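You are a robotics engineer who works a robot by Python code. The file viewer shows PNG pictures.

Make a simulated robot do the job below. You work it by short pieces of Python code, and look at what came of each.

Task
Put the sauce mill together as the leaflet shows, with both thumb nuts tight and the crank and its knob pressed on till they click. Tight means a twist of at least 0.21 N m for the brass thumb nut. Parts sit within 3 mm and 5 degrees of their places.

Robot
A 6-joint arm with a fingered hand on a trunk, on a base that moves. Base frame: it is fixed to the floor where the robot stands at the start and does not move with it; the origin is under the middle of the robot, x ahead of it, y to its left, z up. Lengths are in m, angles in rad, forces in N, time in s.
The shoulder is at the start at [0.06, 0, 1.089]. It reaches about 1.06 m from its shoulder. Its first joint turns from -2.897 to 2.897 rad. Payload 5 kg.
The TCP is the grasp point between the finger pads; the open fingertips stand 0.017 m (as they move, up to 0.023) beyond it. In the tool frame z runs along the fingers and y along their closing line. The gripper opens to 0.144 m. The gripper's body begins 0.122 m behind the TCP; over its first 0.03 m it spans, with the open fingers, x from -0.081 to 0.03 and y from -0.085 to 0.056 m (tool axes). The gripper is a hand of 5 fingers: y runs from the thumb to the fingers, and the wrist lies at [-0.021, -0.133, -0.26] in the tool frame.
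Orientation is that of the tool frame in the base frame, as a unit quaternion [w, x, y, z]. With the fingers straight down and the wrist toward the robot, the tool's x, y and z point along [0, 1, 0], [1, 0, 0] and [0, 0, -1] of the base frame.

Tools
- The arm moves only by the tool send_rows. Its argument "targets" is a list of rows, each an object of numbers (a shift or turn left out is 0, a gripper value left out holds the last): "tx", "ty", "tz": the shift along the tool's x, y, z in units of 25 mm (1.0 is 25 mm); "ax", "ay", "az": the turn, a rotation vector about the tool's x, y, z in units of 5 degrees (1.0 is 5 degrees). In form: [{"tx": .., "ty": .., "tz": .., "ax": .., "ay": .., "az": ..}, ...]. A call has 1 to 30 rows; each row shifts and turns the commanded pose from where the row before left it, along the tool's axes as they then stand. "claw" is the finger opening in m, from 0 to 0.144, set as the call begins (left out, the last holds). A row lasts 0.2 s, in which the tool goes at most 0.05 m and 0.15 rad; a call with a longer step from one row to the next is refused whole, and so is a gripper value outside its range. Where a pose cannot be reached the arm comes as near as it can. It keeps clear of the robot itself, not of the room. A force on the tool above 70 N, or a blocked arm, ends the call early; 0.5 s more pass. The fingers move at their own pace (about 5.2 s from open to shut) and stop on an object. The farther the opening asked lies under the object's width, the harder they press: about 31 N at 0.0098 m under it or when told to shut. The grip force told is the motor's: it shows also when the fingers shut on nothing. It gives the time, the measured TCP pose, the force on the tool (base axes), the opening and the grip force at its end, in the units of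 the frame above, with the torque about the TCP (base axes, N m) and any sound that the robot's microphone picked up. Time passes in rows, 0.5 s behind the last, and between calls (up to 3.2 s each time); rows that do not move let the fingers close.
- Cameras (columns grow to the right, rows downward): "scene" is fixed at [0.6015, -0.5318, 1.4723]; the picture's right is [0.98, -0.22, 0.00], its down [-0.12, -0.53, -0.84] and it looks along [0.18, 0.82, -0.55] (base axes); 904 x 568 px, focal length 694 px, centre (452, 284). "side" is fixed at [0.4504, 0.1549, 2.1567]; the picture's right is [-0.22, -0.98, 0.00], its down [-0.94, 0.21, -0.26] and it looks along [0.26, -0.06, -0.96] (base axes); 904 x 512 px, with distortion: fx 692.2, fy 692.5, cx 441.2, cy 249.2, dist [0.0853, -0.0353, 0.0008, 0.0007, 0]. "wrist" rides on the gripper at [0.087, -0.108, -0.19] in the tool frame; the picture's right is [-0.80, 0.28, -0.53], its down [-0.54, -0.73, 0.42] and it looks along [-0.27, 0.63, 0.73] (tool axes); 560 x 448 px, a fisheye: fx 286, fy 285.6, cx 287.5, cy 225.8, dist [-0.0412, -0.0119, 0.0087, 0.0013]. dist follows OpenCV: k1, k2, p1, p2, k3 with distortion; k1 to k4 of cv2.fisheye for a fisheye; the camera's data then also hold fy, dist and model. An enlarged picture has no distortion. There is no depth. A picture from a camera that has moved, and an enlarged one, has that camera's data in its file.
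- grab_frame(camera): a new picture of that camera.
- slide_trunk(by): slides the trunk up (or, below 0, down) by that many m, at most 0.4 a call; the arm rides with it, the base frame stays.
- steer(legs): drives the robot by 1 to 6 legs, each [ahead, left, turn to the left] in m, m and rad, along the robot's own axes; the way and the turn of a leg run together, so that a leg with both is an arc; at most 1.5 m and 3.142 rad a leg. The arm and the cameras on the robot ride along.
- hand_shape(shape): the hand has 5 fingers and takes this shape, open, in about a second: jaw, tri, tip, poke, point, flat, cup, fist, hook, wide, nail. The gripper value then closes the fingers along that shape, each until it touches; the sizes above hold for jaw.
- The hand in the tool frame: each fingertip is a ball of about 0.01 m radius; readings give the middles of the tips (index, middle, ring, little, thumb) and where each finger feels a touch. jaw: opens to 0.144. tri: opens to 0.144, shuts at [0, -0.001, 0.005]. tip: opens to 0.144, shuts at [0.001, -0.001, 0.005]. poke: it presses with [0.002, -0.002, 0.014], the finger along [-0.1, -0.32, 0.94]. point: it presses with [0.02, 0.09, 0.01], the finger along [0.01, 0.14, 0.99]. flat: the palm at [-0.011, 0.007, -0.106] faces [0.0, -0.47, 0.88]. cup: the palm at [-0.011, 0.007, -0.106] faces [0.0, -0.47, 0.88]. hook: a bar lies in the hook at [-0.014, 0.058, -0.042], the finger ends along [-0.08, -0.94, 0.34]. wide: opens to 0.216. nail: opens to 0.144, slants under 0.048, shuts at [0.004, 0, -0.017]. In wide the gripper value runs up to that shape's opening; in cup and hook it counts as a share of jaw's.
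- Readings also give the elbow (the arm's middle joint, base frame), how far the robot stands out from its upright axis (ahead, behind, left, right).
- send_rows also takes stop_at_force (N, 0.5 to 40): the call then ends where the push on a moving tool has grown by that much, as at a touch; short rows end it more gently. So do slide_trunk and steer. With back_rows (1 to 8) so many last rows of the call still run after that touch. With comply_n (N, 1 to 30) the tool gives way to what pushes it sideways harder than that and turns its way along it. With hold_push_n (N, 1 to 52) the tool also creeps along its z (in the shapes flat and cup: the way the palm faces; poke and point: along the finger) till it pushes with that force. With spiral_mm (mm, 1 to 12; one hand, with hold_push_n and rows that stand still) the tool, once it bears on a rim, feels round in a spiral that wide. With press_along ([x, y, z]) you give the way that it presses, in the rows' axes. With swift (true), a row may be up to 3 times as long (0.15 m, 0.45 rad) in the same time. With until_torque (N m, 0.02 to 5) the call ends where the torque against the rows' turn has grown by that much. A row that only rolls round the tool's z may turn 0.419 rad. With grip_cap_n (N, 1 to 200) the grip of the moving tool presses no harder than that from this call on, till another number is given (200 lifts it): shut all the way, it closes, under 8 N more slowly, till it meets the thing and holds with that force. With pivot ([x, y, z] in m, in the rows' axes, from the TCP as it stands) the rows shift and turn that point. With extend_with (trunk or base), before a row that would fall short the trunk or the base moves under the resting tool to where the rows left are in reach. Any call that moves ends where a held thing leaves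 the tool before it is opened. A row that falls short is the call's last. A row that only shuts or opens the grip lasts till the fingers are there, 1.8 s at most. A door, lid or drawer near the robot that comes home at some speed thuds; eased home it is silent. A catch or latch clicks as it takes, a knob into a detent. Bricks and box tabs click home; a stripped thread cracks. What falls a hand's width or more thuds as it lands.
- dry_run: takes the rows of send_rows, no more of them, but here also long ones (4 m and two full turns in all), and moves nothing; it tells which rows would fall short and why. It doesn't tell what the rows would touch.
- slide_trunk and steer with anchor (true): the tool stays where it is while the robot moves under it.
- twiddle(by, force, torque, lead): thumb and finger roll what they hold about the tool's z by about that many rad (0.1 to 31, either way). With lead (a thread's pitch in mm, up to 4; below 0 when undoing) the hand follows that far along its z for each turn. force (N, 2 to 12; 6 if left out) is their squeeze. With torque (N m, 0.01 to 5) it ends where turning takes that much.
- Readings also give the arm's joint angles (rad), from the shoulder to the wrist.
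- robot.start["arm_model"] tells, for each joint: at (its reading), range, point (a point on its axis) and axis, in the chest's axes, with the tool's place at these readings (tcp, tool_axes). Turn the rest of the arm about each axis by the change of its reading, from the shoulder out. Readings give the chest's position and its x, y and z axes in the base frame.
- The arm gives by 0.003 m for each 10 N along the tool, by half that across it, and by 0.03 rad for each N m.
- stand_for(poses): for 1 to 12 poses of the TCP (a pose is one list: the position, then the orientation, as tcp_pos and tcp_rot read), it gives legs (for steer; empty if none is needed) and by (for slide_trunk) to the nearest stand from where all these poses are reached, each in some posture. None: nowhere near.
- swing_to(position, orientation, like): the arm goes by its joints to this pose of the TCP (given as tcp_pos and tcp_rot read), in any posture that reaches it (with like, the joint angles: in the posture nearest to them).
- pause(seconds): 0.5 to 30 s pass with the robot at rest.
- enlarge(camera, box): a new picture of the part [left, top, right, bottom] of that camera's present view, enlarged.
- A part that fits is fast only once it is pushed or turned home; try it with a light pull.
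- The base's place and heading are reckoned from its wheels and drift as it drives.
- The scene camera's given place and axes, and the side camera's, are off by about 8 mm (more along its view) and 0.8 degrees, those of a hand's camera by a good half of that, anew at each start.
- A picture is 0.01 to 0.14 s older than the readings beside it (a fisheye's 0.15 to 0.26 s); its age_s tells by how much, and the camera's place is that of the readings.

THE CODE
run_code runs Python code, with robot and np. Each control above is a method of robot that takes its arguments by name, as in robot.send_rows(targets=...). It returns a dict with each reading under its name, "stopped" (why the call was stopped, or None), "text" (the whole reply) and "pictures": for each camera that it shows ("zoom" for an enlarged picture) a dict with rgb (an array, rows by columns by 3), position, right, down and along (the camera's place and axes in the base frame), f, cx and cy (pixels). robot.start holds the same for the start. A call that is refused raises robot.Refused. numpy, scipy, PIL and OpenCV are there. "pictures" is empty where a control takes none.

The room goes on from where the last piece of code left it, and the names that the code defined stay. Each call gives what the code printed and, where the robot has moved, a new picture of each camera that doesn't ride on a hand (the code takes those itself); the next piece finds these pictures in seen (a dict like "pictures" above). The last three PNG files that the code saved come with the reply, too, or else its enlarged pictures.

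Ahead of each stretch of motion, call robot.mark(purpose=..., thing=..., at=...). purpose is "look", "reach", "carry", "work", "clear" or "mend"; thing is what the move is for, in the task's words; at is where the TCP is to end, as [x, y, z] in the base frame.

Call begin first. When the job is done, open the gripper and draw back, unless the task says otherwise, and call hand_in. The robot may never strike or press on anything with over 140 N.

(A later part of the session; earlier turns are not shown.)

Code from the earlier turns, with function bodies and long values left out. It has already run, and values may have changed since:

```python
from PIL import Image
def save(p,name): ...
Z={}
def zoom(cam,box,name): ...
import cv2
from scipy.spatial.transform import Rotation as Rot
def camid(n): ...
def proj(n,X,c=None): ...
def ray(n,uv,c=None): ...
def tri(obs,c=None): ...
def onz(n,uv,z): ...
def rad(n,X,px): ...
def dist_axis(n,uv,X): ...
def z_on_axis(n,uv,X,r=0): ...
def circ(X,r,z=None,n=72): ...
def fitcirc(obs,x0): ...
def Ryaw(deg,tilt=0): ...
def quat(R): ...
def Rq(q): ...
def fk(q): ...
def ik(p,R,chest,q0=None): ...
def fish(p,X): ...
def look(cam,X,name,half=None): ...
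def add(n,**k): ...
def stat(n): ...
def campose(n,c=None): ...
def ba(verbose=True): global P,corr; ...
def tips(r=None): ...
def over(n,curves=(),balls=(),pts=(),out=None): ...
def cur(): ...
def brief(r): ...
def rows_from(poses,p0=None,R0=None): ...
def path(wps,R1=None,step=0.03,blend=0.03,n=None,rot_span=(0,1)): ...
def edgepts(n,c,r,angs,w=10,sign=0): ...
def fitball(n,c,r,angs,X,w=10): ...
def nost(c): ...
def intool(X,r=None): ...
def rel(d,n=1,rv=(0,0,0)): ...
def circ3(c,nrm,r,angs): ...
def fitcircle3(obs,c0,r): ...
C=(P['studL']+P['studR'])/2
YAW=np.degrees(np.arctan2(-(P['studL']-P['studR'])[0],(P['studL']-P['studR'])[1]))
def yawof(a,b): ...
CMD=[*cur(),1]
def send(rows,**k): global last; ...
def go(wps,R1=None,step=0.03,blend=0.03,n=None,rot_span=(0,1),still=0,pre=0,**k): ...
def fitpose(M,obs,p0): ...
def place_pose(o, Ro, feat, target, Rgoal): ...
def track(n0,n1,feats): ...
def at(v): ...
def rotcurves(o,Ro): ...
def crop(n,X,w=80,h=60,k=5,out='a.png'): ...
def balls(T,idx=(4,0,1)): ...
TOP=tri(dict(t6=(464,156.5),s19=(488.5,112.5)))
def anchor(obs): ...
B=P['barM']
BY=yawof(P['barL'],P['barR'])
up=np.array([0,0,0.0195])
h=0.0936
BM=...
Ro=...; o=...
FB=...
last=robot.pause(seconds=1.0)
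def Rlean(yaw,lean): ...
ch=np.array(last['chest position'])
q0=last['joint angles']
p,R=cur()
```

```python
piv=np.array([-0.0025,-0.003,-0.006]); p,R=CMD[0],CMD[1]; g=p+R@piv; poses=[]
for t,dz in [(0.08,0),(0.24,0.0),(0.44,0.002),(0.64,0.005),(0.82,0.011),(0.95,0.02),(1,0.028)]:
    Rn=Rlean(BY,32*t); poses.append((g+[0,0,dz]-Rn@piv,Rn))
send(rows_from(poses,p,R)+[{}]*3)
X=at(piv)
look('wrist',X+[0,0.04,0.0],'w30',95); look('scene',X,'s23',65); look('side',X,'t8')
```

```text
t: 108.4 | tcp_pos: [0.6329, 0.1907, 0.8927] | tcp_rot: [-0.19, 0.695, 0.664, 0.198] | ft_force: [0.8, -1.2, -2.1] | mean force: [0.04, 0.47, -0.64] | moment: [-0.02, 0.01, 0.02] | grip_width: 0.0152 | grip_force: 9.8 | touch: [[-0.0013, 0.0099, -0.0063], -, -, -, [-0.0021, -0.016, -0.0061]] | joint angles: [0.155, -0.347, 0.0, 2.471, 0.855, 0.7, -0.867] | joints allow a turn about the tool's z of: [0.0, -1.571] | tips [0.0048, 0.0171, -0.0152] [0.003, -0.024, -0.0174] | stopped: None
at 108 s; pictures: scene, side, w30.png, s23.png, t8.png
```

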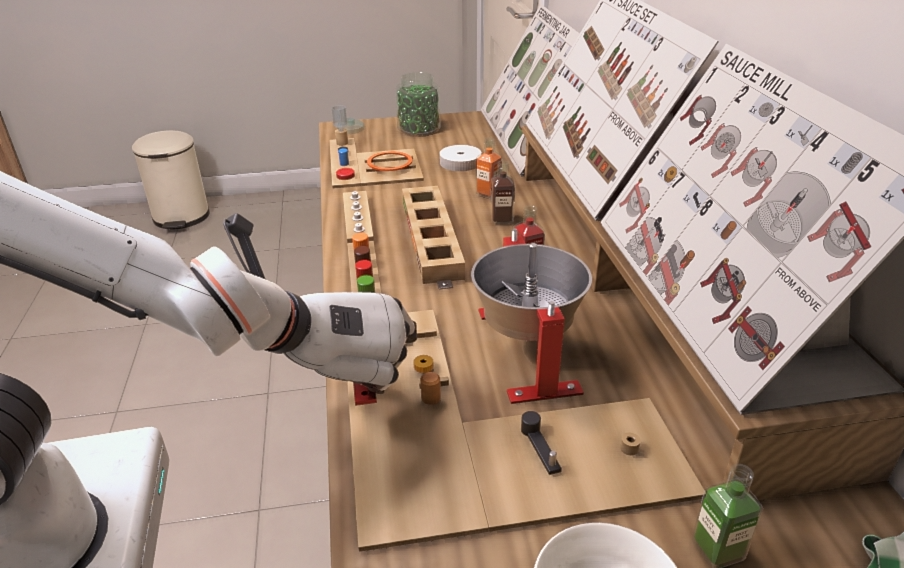

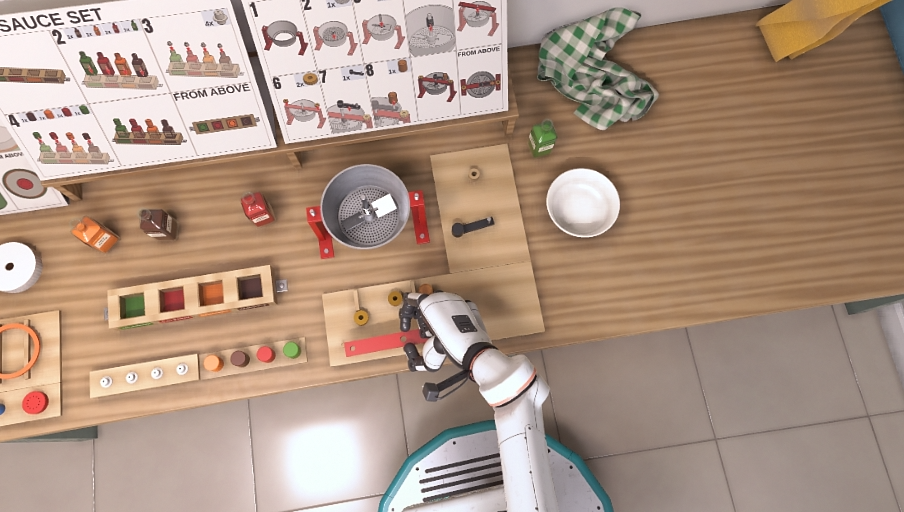

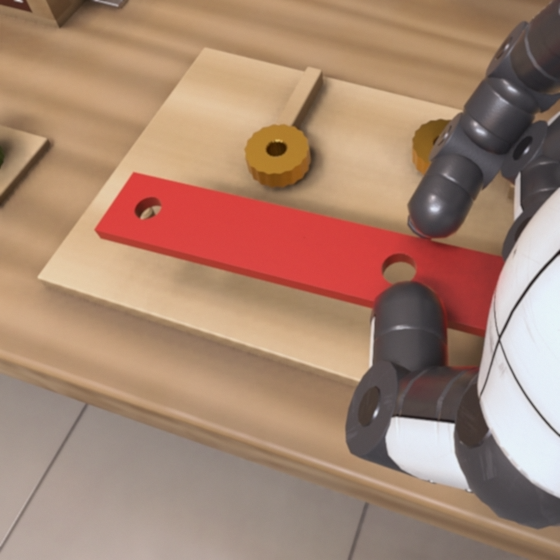

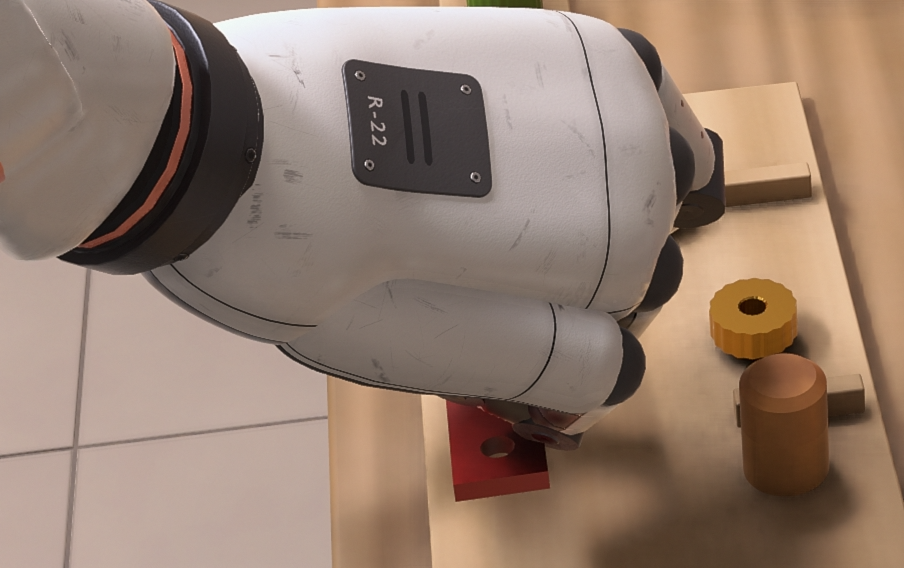

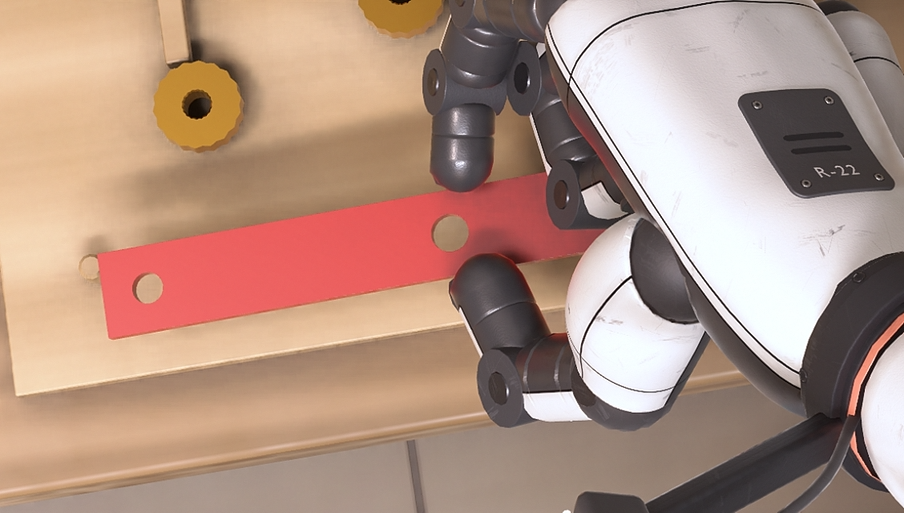

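```python
anchor([('w30',P['nut1'],(276.5,148)),('w30',P['cA1'],(39,278)),('w30',P['cA3'],(204,48))])
FB=dict(w30=dict(L=(148,208.5),M=(399.5,268),Lf=(134,173),Ln=(96,230)),s23=dict(R=(497,447),Rf=(548,473),Rn=(453,485)),t8=dict(L=(148,288),M=(449.5,233),Lf=(98,254),Ln=(108,338)))
o,Ro=fitpose(BM,FB,X)
print(o,intool(o),Rot.from_matrix(Ro).as_euler('ZXY',degrees=True))
```

```text
anchor [ 0.8 -0.1  0.3  0.3  1.5  0.8] [-0.1  0.8 -0.  -0.4  0.6 -0.5]
res [ 0.5  0.3 -0.3  2.2 -0.3  0.1 -1.5 -0.3  0.2  0.4 -0.5 -0.4  0.5 -0.3
 -0.1 -0.5  0.3 -0.2 -0.4  0.2  0.8 -0.7]
[0.62918262 0.19294814 0.89845939] [ 0.00480275 -0.003822   -0.00379071] [-2.39281589 -4.29519791  0.14296784]
at 108 s; pictures: none, as the robot has not moved
```

```python
Rg=Rot.from_euler('z',YAW,degrees=True).as_matrix()
q,R1=place_pose(o,Ro,[0,0,-0.006],TOP+[0,0,0.012],Rg); print(q)
p=cur()[0]
go([[p[0]+0.03,p[1],q[2]+0.025],[q[0],q[1],q[2]+0.025],q],R1,step=0.022,blend=0.06,still=3,rot_span=(0,0.6))
X=TOP+[0,0,0.018]
look('wrist',X+[0,0.045,-0.01],'w32',95); look('scene',X+[0,-0.07,-0.02],'s25'); look('side',X+[0,0.02,-0.01],'t9')
for n in ('w32','s25','t9'): over(n,pts=[P['studL'],P['studR'],TOP])
```

```text
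[0.87254049 0.20787073 1.02882687]
t: 113.9 | tcp_pos: [0.8712, 0.208, 1.0291] | tcp_rot: [-0.215, 0.689, 0.654, 0.224] | ft_force: [-0.5, -0.8, -0.6] | mean force: [-0.18, -0.09, -0.92] | moment: [0.0, 0.02, 0.01] | grip_width: 0.0152 | grip_force: 10.4 | touch: [[-0.0017, 0.0097, -0.0053], -, -, -, [-0.0025, -0.0161, -0.0059]] | joint angles: [0.077, 0.208, 0.0, 1.578, 0.531, 0.906, -0.449] | joints allow a turn about the tool's z of: [1.571, -1.92] | tips [0.0048, 0.0171, -0.0152] [0.003, -0.024, -0.0174] | stopped: None
at 114 s; pictures: scene, side, w32.png, s25.png, t9.png
```

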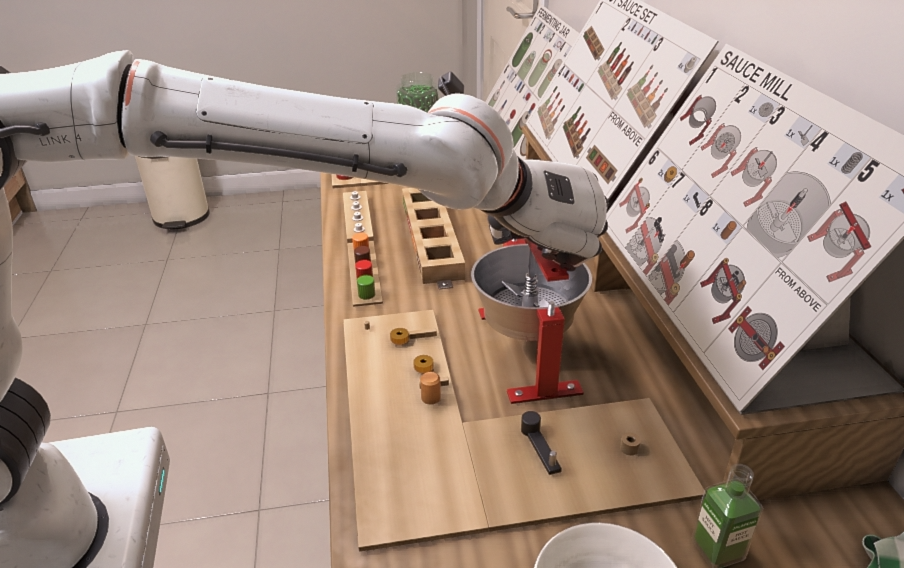

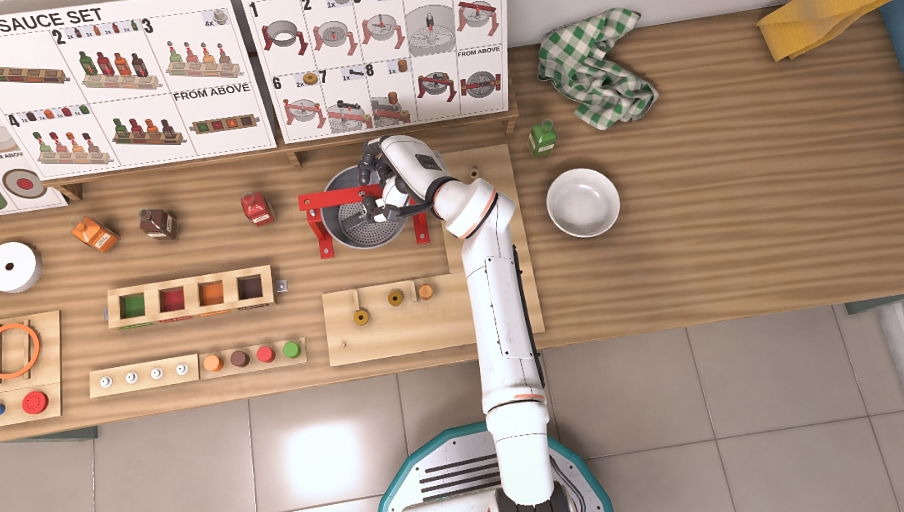

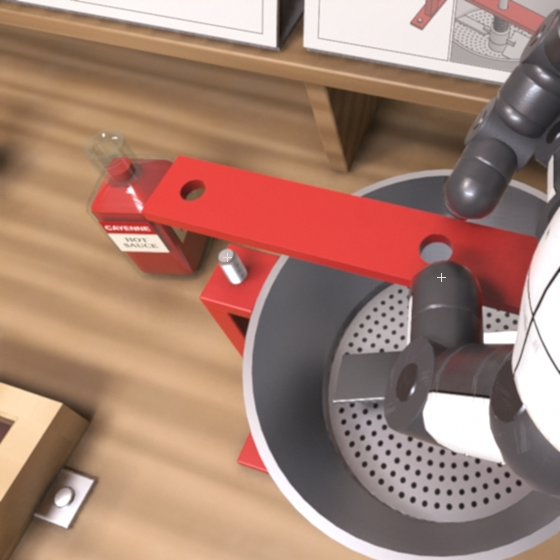

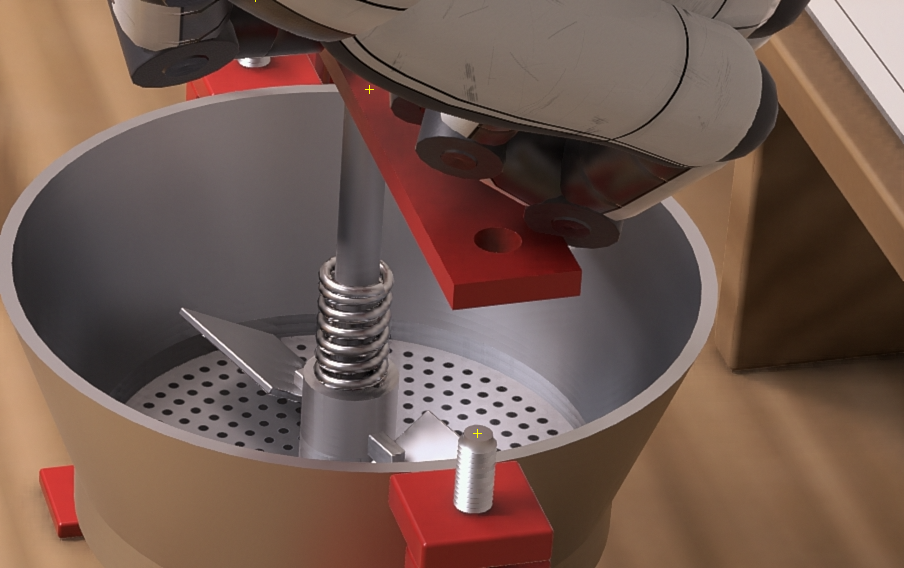

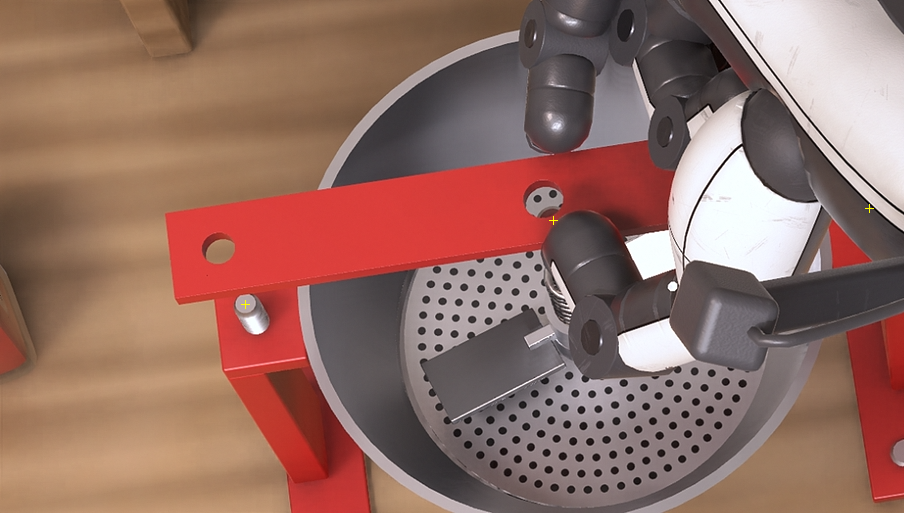

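```python
anchor([('w32',P['studL'],(226.5,256))])
FB=dict(w32=dict(L=(192,190),M=(436,248),Lf=(179,156),Ln=(143,208)),s25=dict(R=(498.5,240),Rf=(582,270),Rn=(454,284)),t9=dict(L=(218.5,248),M=(543.5,199),Lf=(165,214),Ln=(176,299)))
o,Ro=fitpose(BM,FB,X)
def barrep():
    print(Rot.from_matrix(Ro).as_euler('ZXY',degrees=True),YAW,'L',np.round((o+Ro@BM['L']-P['studL'])*1000,1),'M',np.round((o-TOP)*1000,1),'R',np.round((o+Ro@BM['R']-P['studR'])*1000,1))
barrep(); print(TOP-C)
```

```text
anchor [ 0.1  0.3 -0.  -0.3  0.1 -0.1] [0.  0.1]
res [ 1.3  0.4  0.2  1.5 -0.2 -0.3 -1.8  2.9 -0.5 -0.4 -0.2  0.1  1.3  0.1
  0.1  0.1 -0.  -0.1  0.2 -0.5 -1.  -1.3]
[-2.88117693  0.13950024 -0.34087604] -2.880225990389148 L [ 0.9 -1.3 47.9] M [ 0.1  0.6 18.9] R [ 0.8 -0.9 47.4]
[ 0.00088507 -0.00142511  0.02884374]
at 114 s; pictures: none, as the robot has not moved
```

```python
send(rel([0,-0.0003,-0.010],3)+rel([0,0,-0.010],5)+rel([-0.0008,0.0013,-0.018],6)+[{}],stop_at_force=2.5)
X=o-[0,0,0.038]
look('wrist',X+[0,0.045,-0.01],'w33',95); look('scene',X+[0,-0.07,-0.0],'s26'); look('side',X+[0,0.02,-0.01],'t10')
```

```text
t: 117.0 | tcp_pos: [0.8721, 0.2096, 0.9915] | tcp_rot: [-0.215, 0.689, 0.654, 0.224] | ft_force: [-0.1, 0.0, -0.9] | moment: [0.02, 0.02, 0.03] | grip_width: 0.0152 | grip_force: 9.7 | touch: [[-0.0012, 0.0105, -0.0063], -, -, -, [-0.0019, -0.0162, -0.0064]] | joint angles: [0.077, 0.227, 0.0, 1.648, 0.62, 0.834, -0.522] | joints allow a turn about the tool's z of: [1.745, -1.92] | tips [0.0048, 0.0171, -0.0152] [0.003, -0.024, -0.0174] | stopped: None
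at 117 s; pictures: scene, side, w33.png, s26.png, t10.png
```

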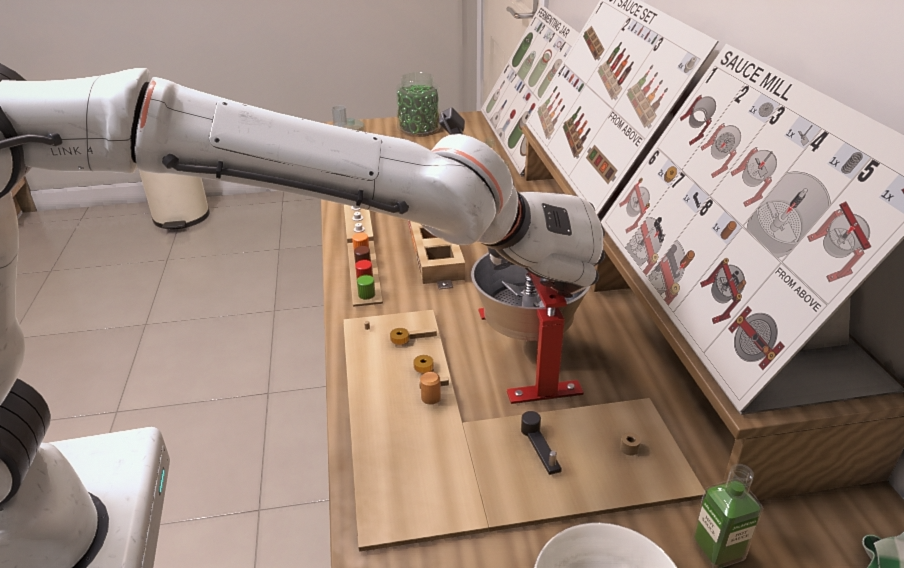

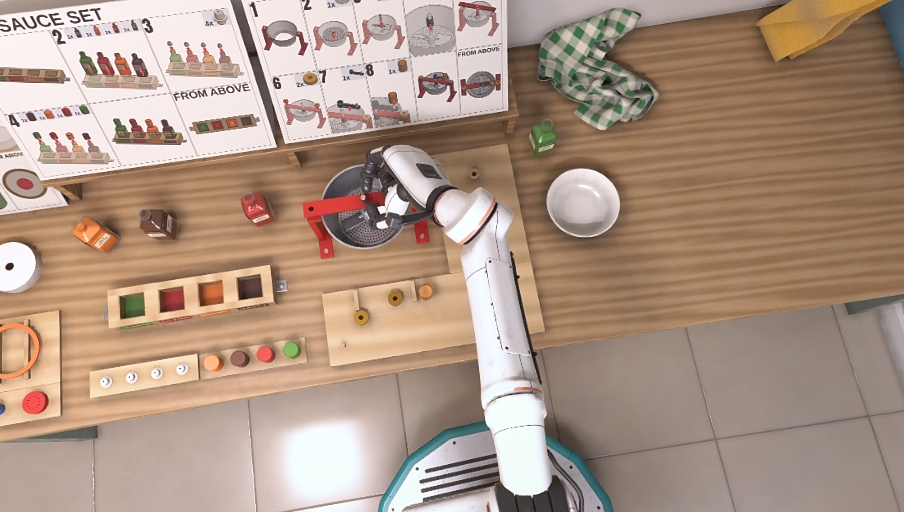

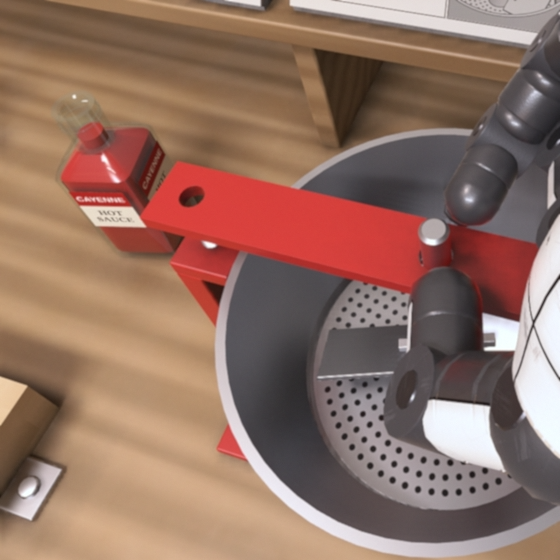

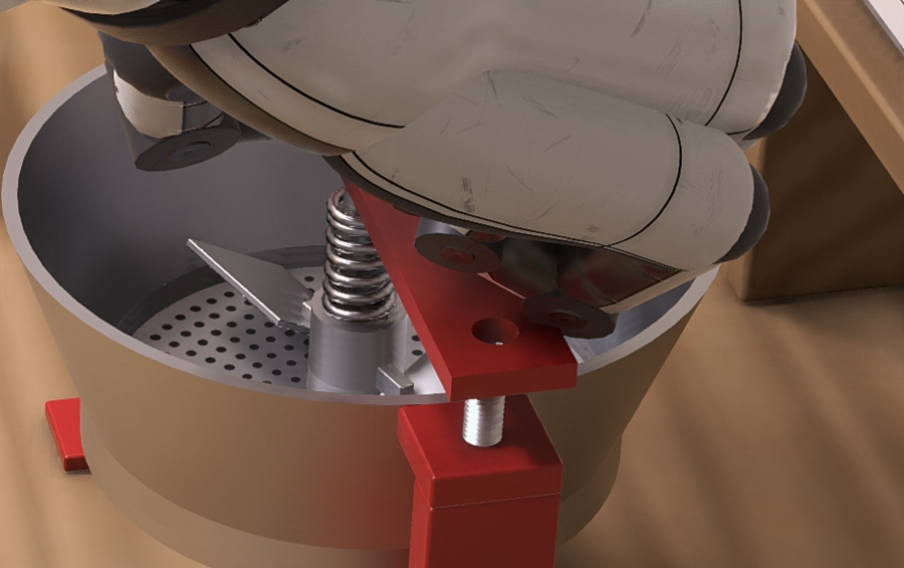

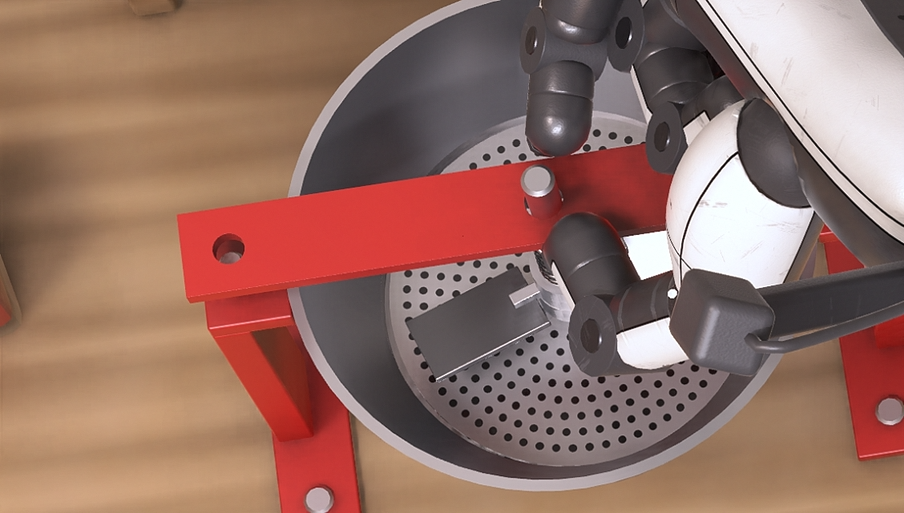

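```python
FB=dict(s26=dict(R=(495.5,331),Rf=(577,362),Rn=(451,376)),t10=dict(L=(228,249),Lf=(177,215),Ln=(187,298)))
o,Ro=fitpose(BM,dict(FB,w33=dict(L=(191,197),Lf=(178,162),Ln=(141,214))),X); barrep()
e=C-o
if np.linalg.norm(e[:2])<0.002:
    send(rel([e[0],e[1],-0.002],1)+rel([0,0,-0.021],14),stop_at_force=3)
    X=np.array([C[0],C[1],0.98])
    look('wrist',X+[0,0.045,0],'w34',95); look('scene',X+[0,-0.07,-0.0],'s27'); look('side',X+[0,0.02,-0.01],'t11')
```

```text
res [-0.9 -0.7 -0.3  0.3  1.5  0.3  0.5  0.4 -0.2  0.9 -0.6 -0.4  2.  -1.3
  0.4 -1.1 -0.5  2.2]
[-2.81239651  0.08116951 -0.03909371] -2.880225990389148 L [ 0.6 -1.4  9.6] M [ -0.1   0.5 -19.4] R [ 0.8 -1.   9.2]
t: 120.3 | tcp_pos: [0.8714, 0.2078, 0.9745] | tcp_rot: [-0.215, 0.689, 0.655, 0.224] | ft_force: [1.4, -0.1, 0.5] | moment: [-0.1, 0.02, 0.15] | grip_width: 0.0153 | grip_force: 10.4 | touch: [[-0.0021, 0.0105, -0.0064], -, -, -, [-0.0018, -0.0155, -0.0064]] | joint angles: [0.077, 0.236, 0.0, 1.679, 0.661, 0.805, -0.562] | joints allow a turn about the tool's z of: [1.92, -1.92] | stopped in row 14: the force on the tool changed by as much as was asked; the commanded pose now lies on the row's line, as far along as the tool got | tips [0.0048, 0.0171, -0.0152] [0.0041, -0.0234, -0.0171] | stopped: stopped in row 14: the force on the tool changed by as much as was asked; the commanded pose now lies on the row's line, as far along as the tool got
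at 120 s; pictures: scene, side, w34.png, s27.png, t11.png
```

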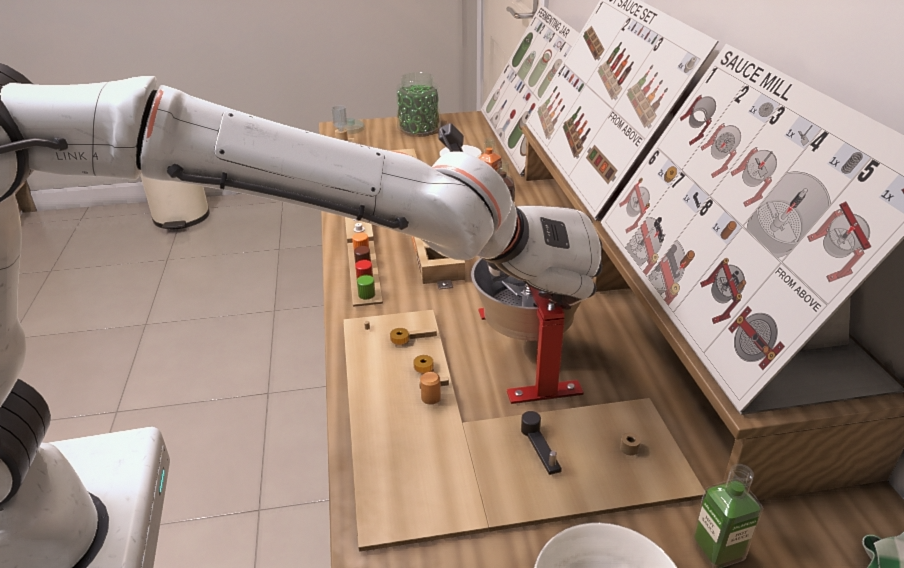

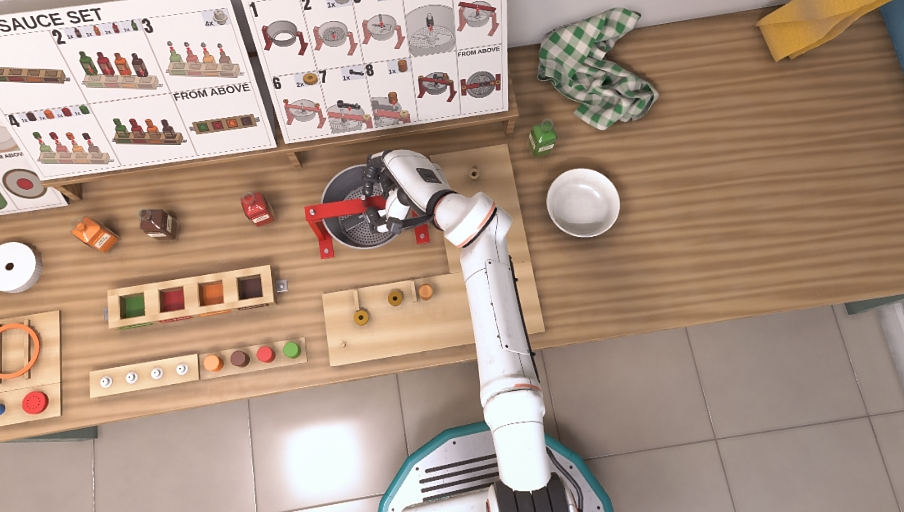

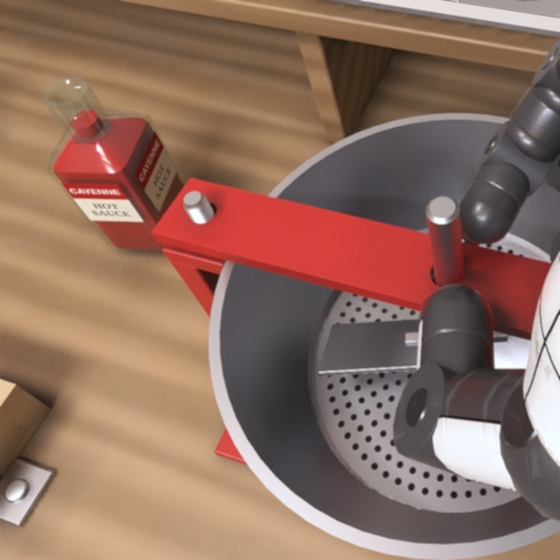

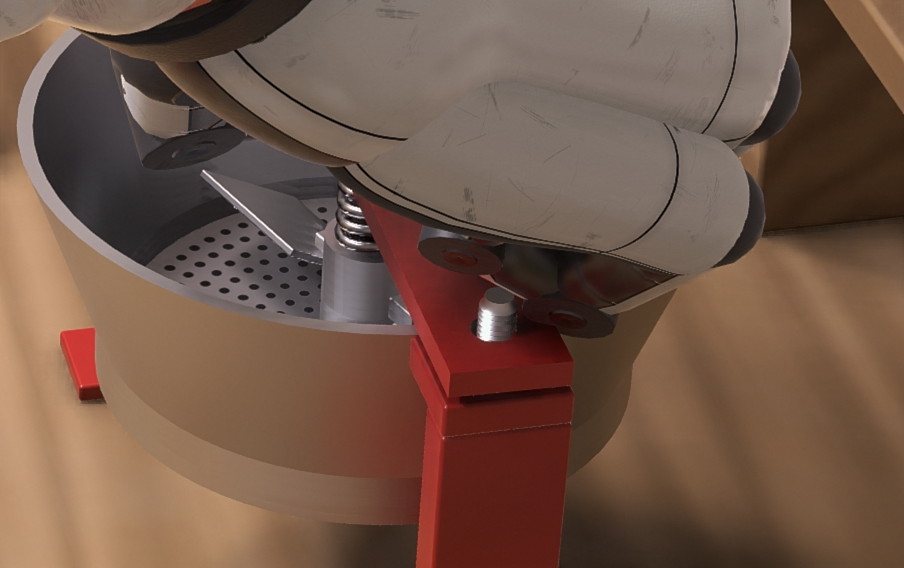

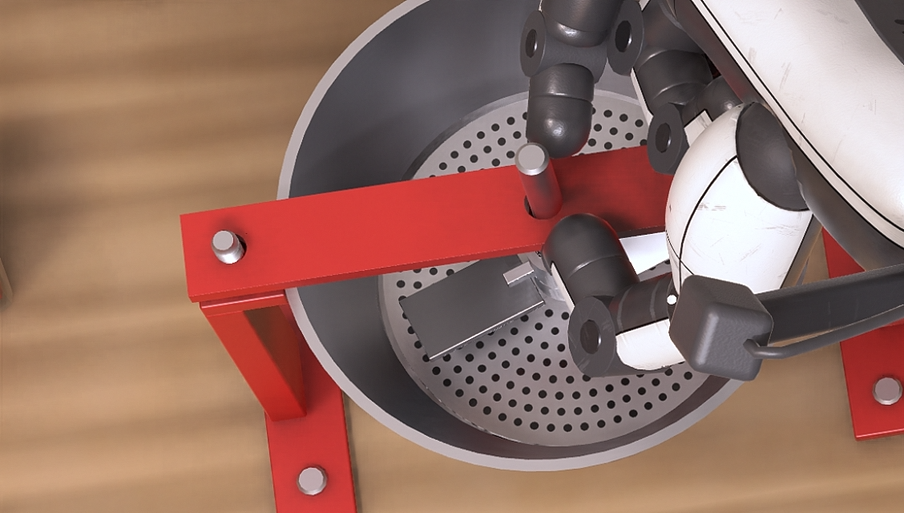

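```python
p,R=cur(); g=p+R@piv; poses=[]
for t in [0.25,0.65,1]:
    Rn=Rot.from_rotvec(np.radians(-12*t)*R[:,1]).as_matrix()@R; poses.append((g+[0.0004*t,0.0005*t,-0.002*t]-Rn@piv,Rn))
send(rows_from(poses,p,R),stop_at_force=4)
robot.mark(purpose='clear',thing='cross bar',at=[g[0],g[1],1.04])
send([{}],claw=0.04,grip_cap_n=200)
look('wrist',X+[0,0.045,0],'w34',95); look('scene',X+[0,-0.07,-0.0],'s27'); look('side',X+[0,0.02,-0.01],'t11')
```

```text
t: 121.5 | tcp_pos: [0.8713, 0.2082, 0.9717] | tcp_rot: [-0.145, 0.709, 0.672, 0.154] | ft_force: [-0.5, -0.1, -0.1] | moment: [0.01, -0.01, 0.01] | grip_width: 0.0152 | grip_force: 10.0 | touch: [[-0.0018, 0.0095, -0.0052], -, -, -, [-0.0011, -0.016, -0.006]] | joint angles: [-0.009, 0.22, 0.0, 1.63, 0.311, 0.75, -0.297] | joints allow a turn about the tool's z of: [1.745, -1.92] | tips [0.0048, 0.0171, -0.0152] [0.0041, -0.0234, -0.0171] | stopped: None
t: 123.0 | tcp_pos: [0.8714, 0.2081, 0.9716] | tcp_rot: [-0.146, 0.71, 0.672, 0.153] | ft_force: [0.0, -0.7, 0.4] | mean force: [-0.04, -0.07, -0.11] | moment: [0.0, -0.01, -0.02] | grip_width: 0.0403 | grip_force: 0.1 | joint angles: [-0.009, 0.22, 0.0, 1.63, 0.311, 0.75, -0.297] | joints allow a turn about the tool's z of: [1.745, -1.92] | tips [0.0034, 0.0314, -0.016] [0.0026, -0.0308, -0.0174] | stopped: None
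at 123 s; pictures: scene, side, w34.png, s27.png, t11.png
```

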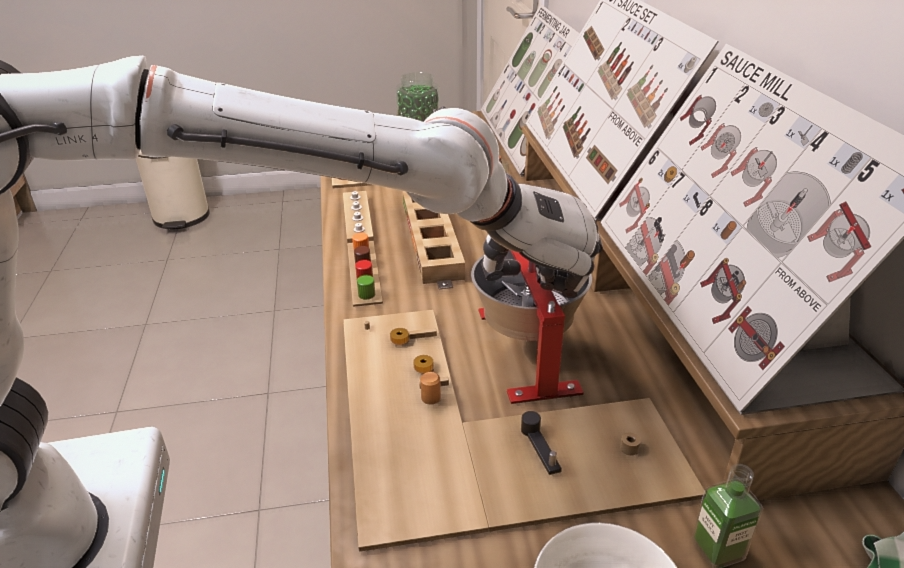

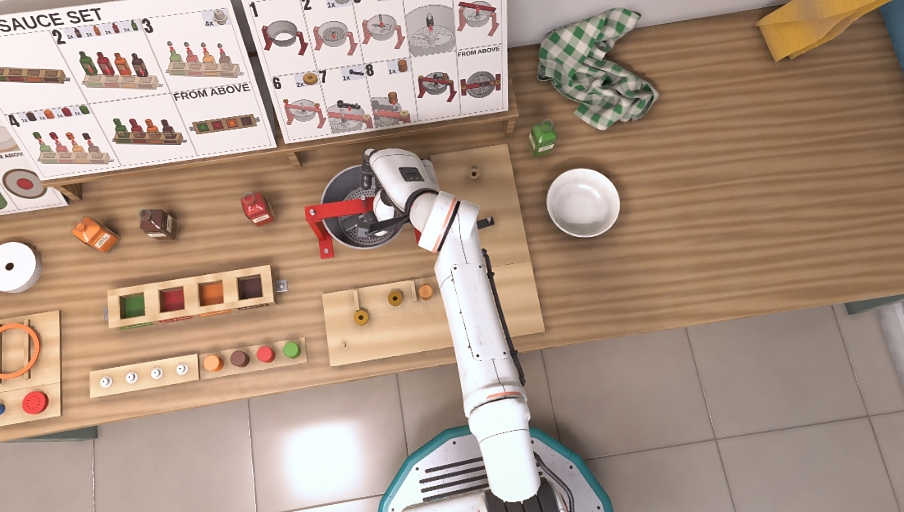

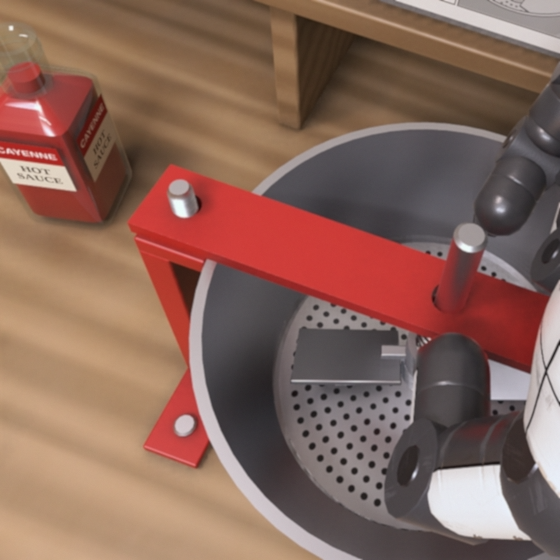

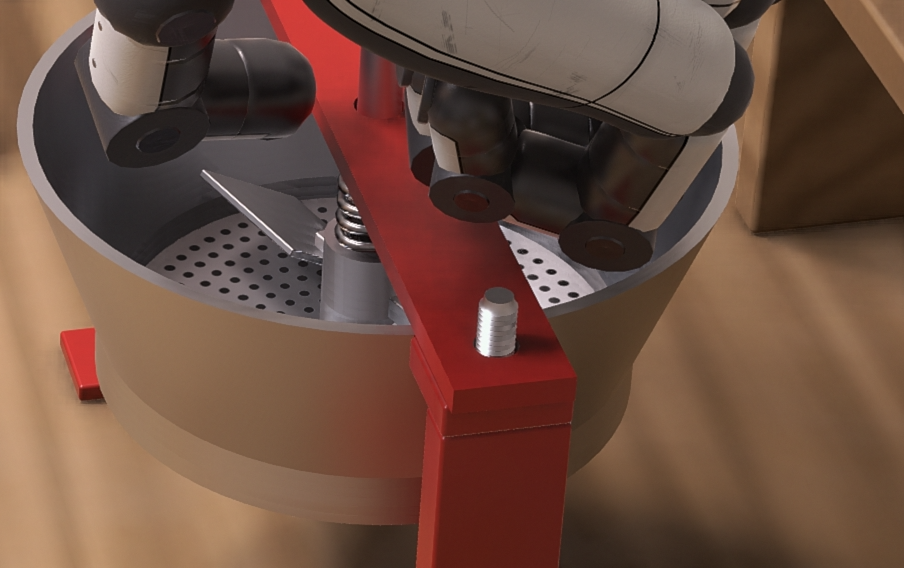

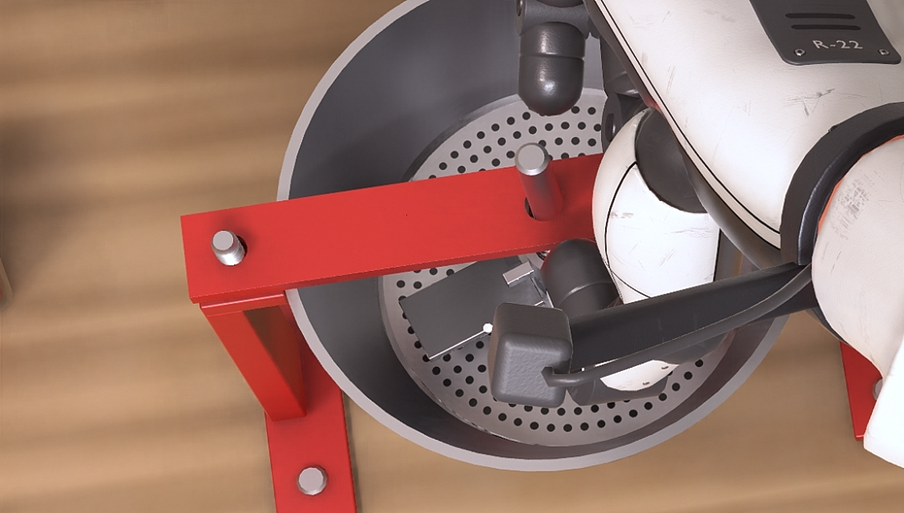

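```python
N=P['nut2']; R1=Ryaw(5); q=N-R1@[0.003,-0.001,0]; q[2]=0.88
robot.mark(purpose='reach',thing='thumb nut',at=[q[0],q[1],0.843])
p=cur()[0]
go([[p[0],p[1],1.05],[q[0],q[1],1.05],q],R1,step=0.035,blend=0.035,still=2,rot_span=(0.1,0.7))
T=tips(); print(intool(N))
look('wrist',N+[0,0,0.015],'w35',55); over('w35',balls=balls(T,(0,4)),pts=[N])
X=np.array([C[0],C[1],0.98])
look('scene',X,'s27'); look('side',X,'t11')
```

```text
t: 126.2 | tcp_pos: [0.7133, 0.1919, 0.8807] | tcp_rot: [0.001, 0.676, 0.737, 0.0] | ft_force: [-0.8, -0.3, 0.3] | mean force: [0.24, 0.0, -0.64] | moment: [0.02, 0.02, -0.01] | grip_width: 0.0403 | grip_force: 0.0 | joint angles: [-0.199, -0.117, 0.0, 2.168, -0.29, 0.522, 0.096] | joints allow a turn about the tool's z of: [0.0, 0.0] | tips [0.0037, 0.0304, -0.016] [0.0026, -0.0308, -0.0174] | stopped: None
[2.29108528e-03 2.89750543e-05 1.82488575e-02]
at 126 s; pictures: scene, side, w35.png, s27.png, t11.png
```

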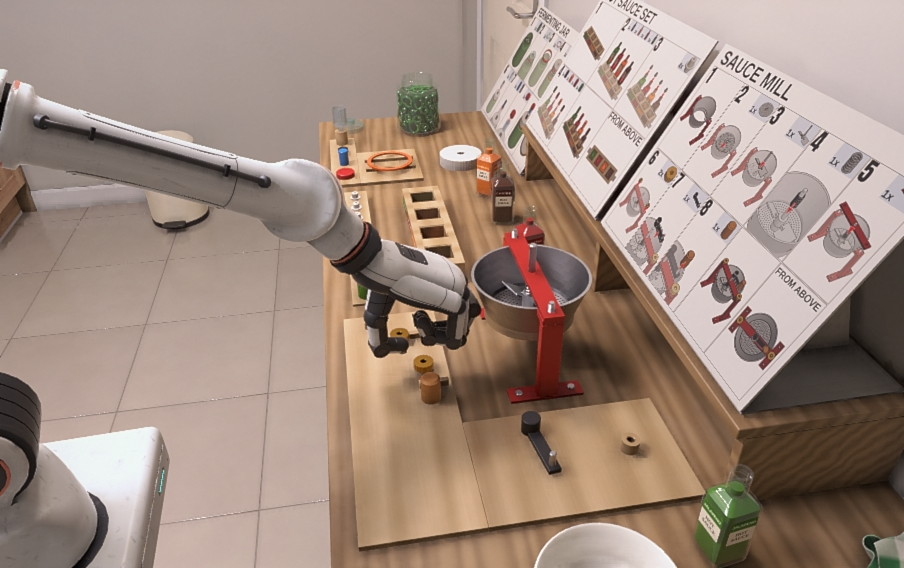

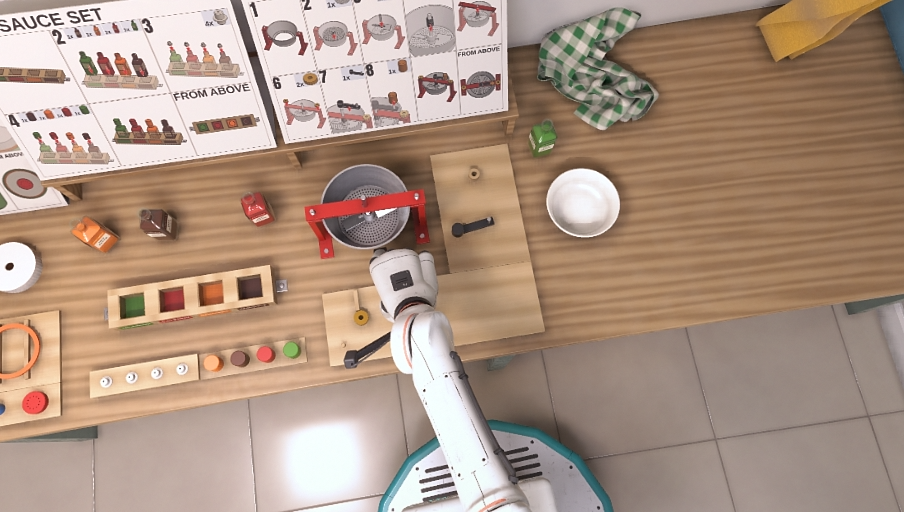

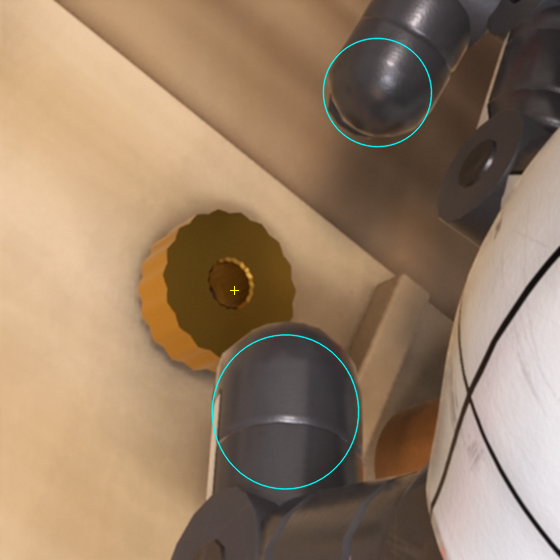

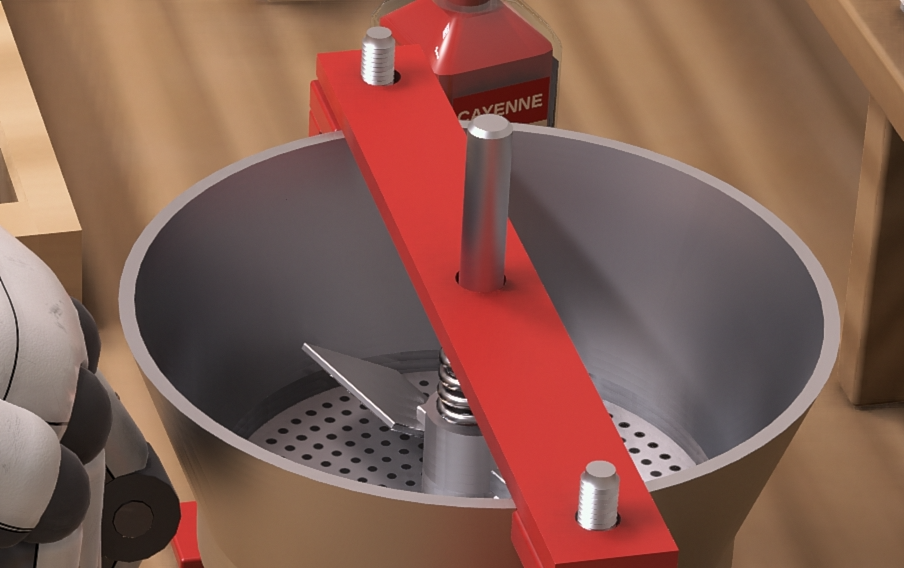

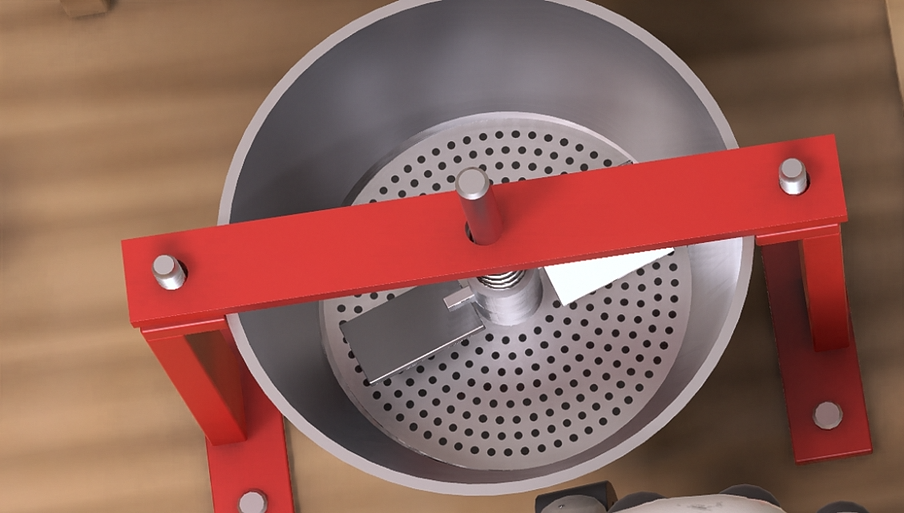

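```python
o,Ro=fitpose(BM,dict(s27=dict(Ln=(317,53),Lf=(421,44),Rf=(679,549)),t11=dict(Lf=(121,240),Ln=(130,322),Rf=(835,135),Rn=(848,216))),X); barrep(); print(o)
print('post top',z_on_axis('s3',(515,287),P['studR'],0.004))
N=P['nut2']
send(rel([0.0003,0.0,-0.031],7)+rel([0,0,-0.009],9),stop_at_force=2.5)
T=tips(); print(intool(N))
look('wrist',N+[0,0,0.0],'w35',55); over('w35',balls=balls(T,(0,4)),pts=[N])
look('scene',N+[0,0,0.0],'s28'); over('s28',balls=balls(T,(0,4)),pts=[N,P['knob']])
```

```text
res [ 0.5  0.4 -2.  -0.4 -2.2  0.3  0.9 -0.1  1.  -1.  -0.7 -0.4 -1.  -1.4]
[-3.19687948 -0.0505636  -0.1929572 ] -2.880225990389148 L [  1.1  -1.  -11.7] M [ -0.2   0.9 -40.5] R [  0.   -0.5 -11.7]
[0.86860007 0.21065341 0.97624383]
post top 0.9704692791258034
t: 130.2 | tcp_pos: [0.7139, 0.1923, 0.8423] | tcp_rot: [0.002, 0.676, 0.737, 0.001] | ft_force: [-0.4, -0.8, 1.9] | moment: [0.02, -0.05, -0.02] | grip_width: 0.0398 | grip_force: 0.1 | touch: [[0.0079, 0.0249, -0.0053], -, -, -, -] | joint angles: [-0.199, -0.07, 0.0, 2.22, -0.3, 0.405, 0.171] | joints allow a turn about the tool's z of: [0.0, 0.0] | stopped in row 16: the force on the tool changed by as much as was asked; the commanded pose now lies on the row's line, as far along as the tool got | tips [0.0037, 0.0304, -0.016] [0.0026, -0.0308, -0.0174] | stopped: stopped in row 16: the force on the tool changed by as much as was asked; the commanded pose now lies on the row's line, as far along as the tool got
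[ 0.00188523 -0.00049442 -0.02015312]
at 130 s; pictures: scene, side, w35.png, s28.png
```

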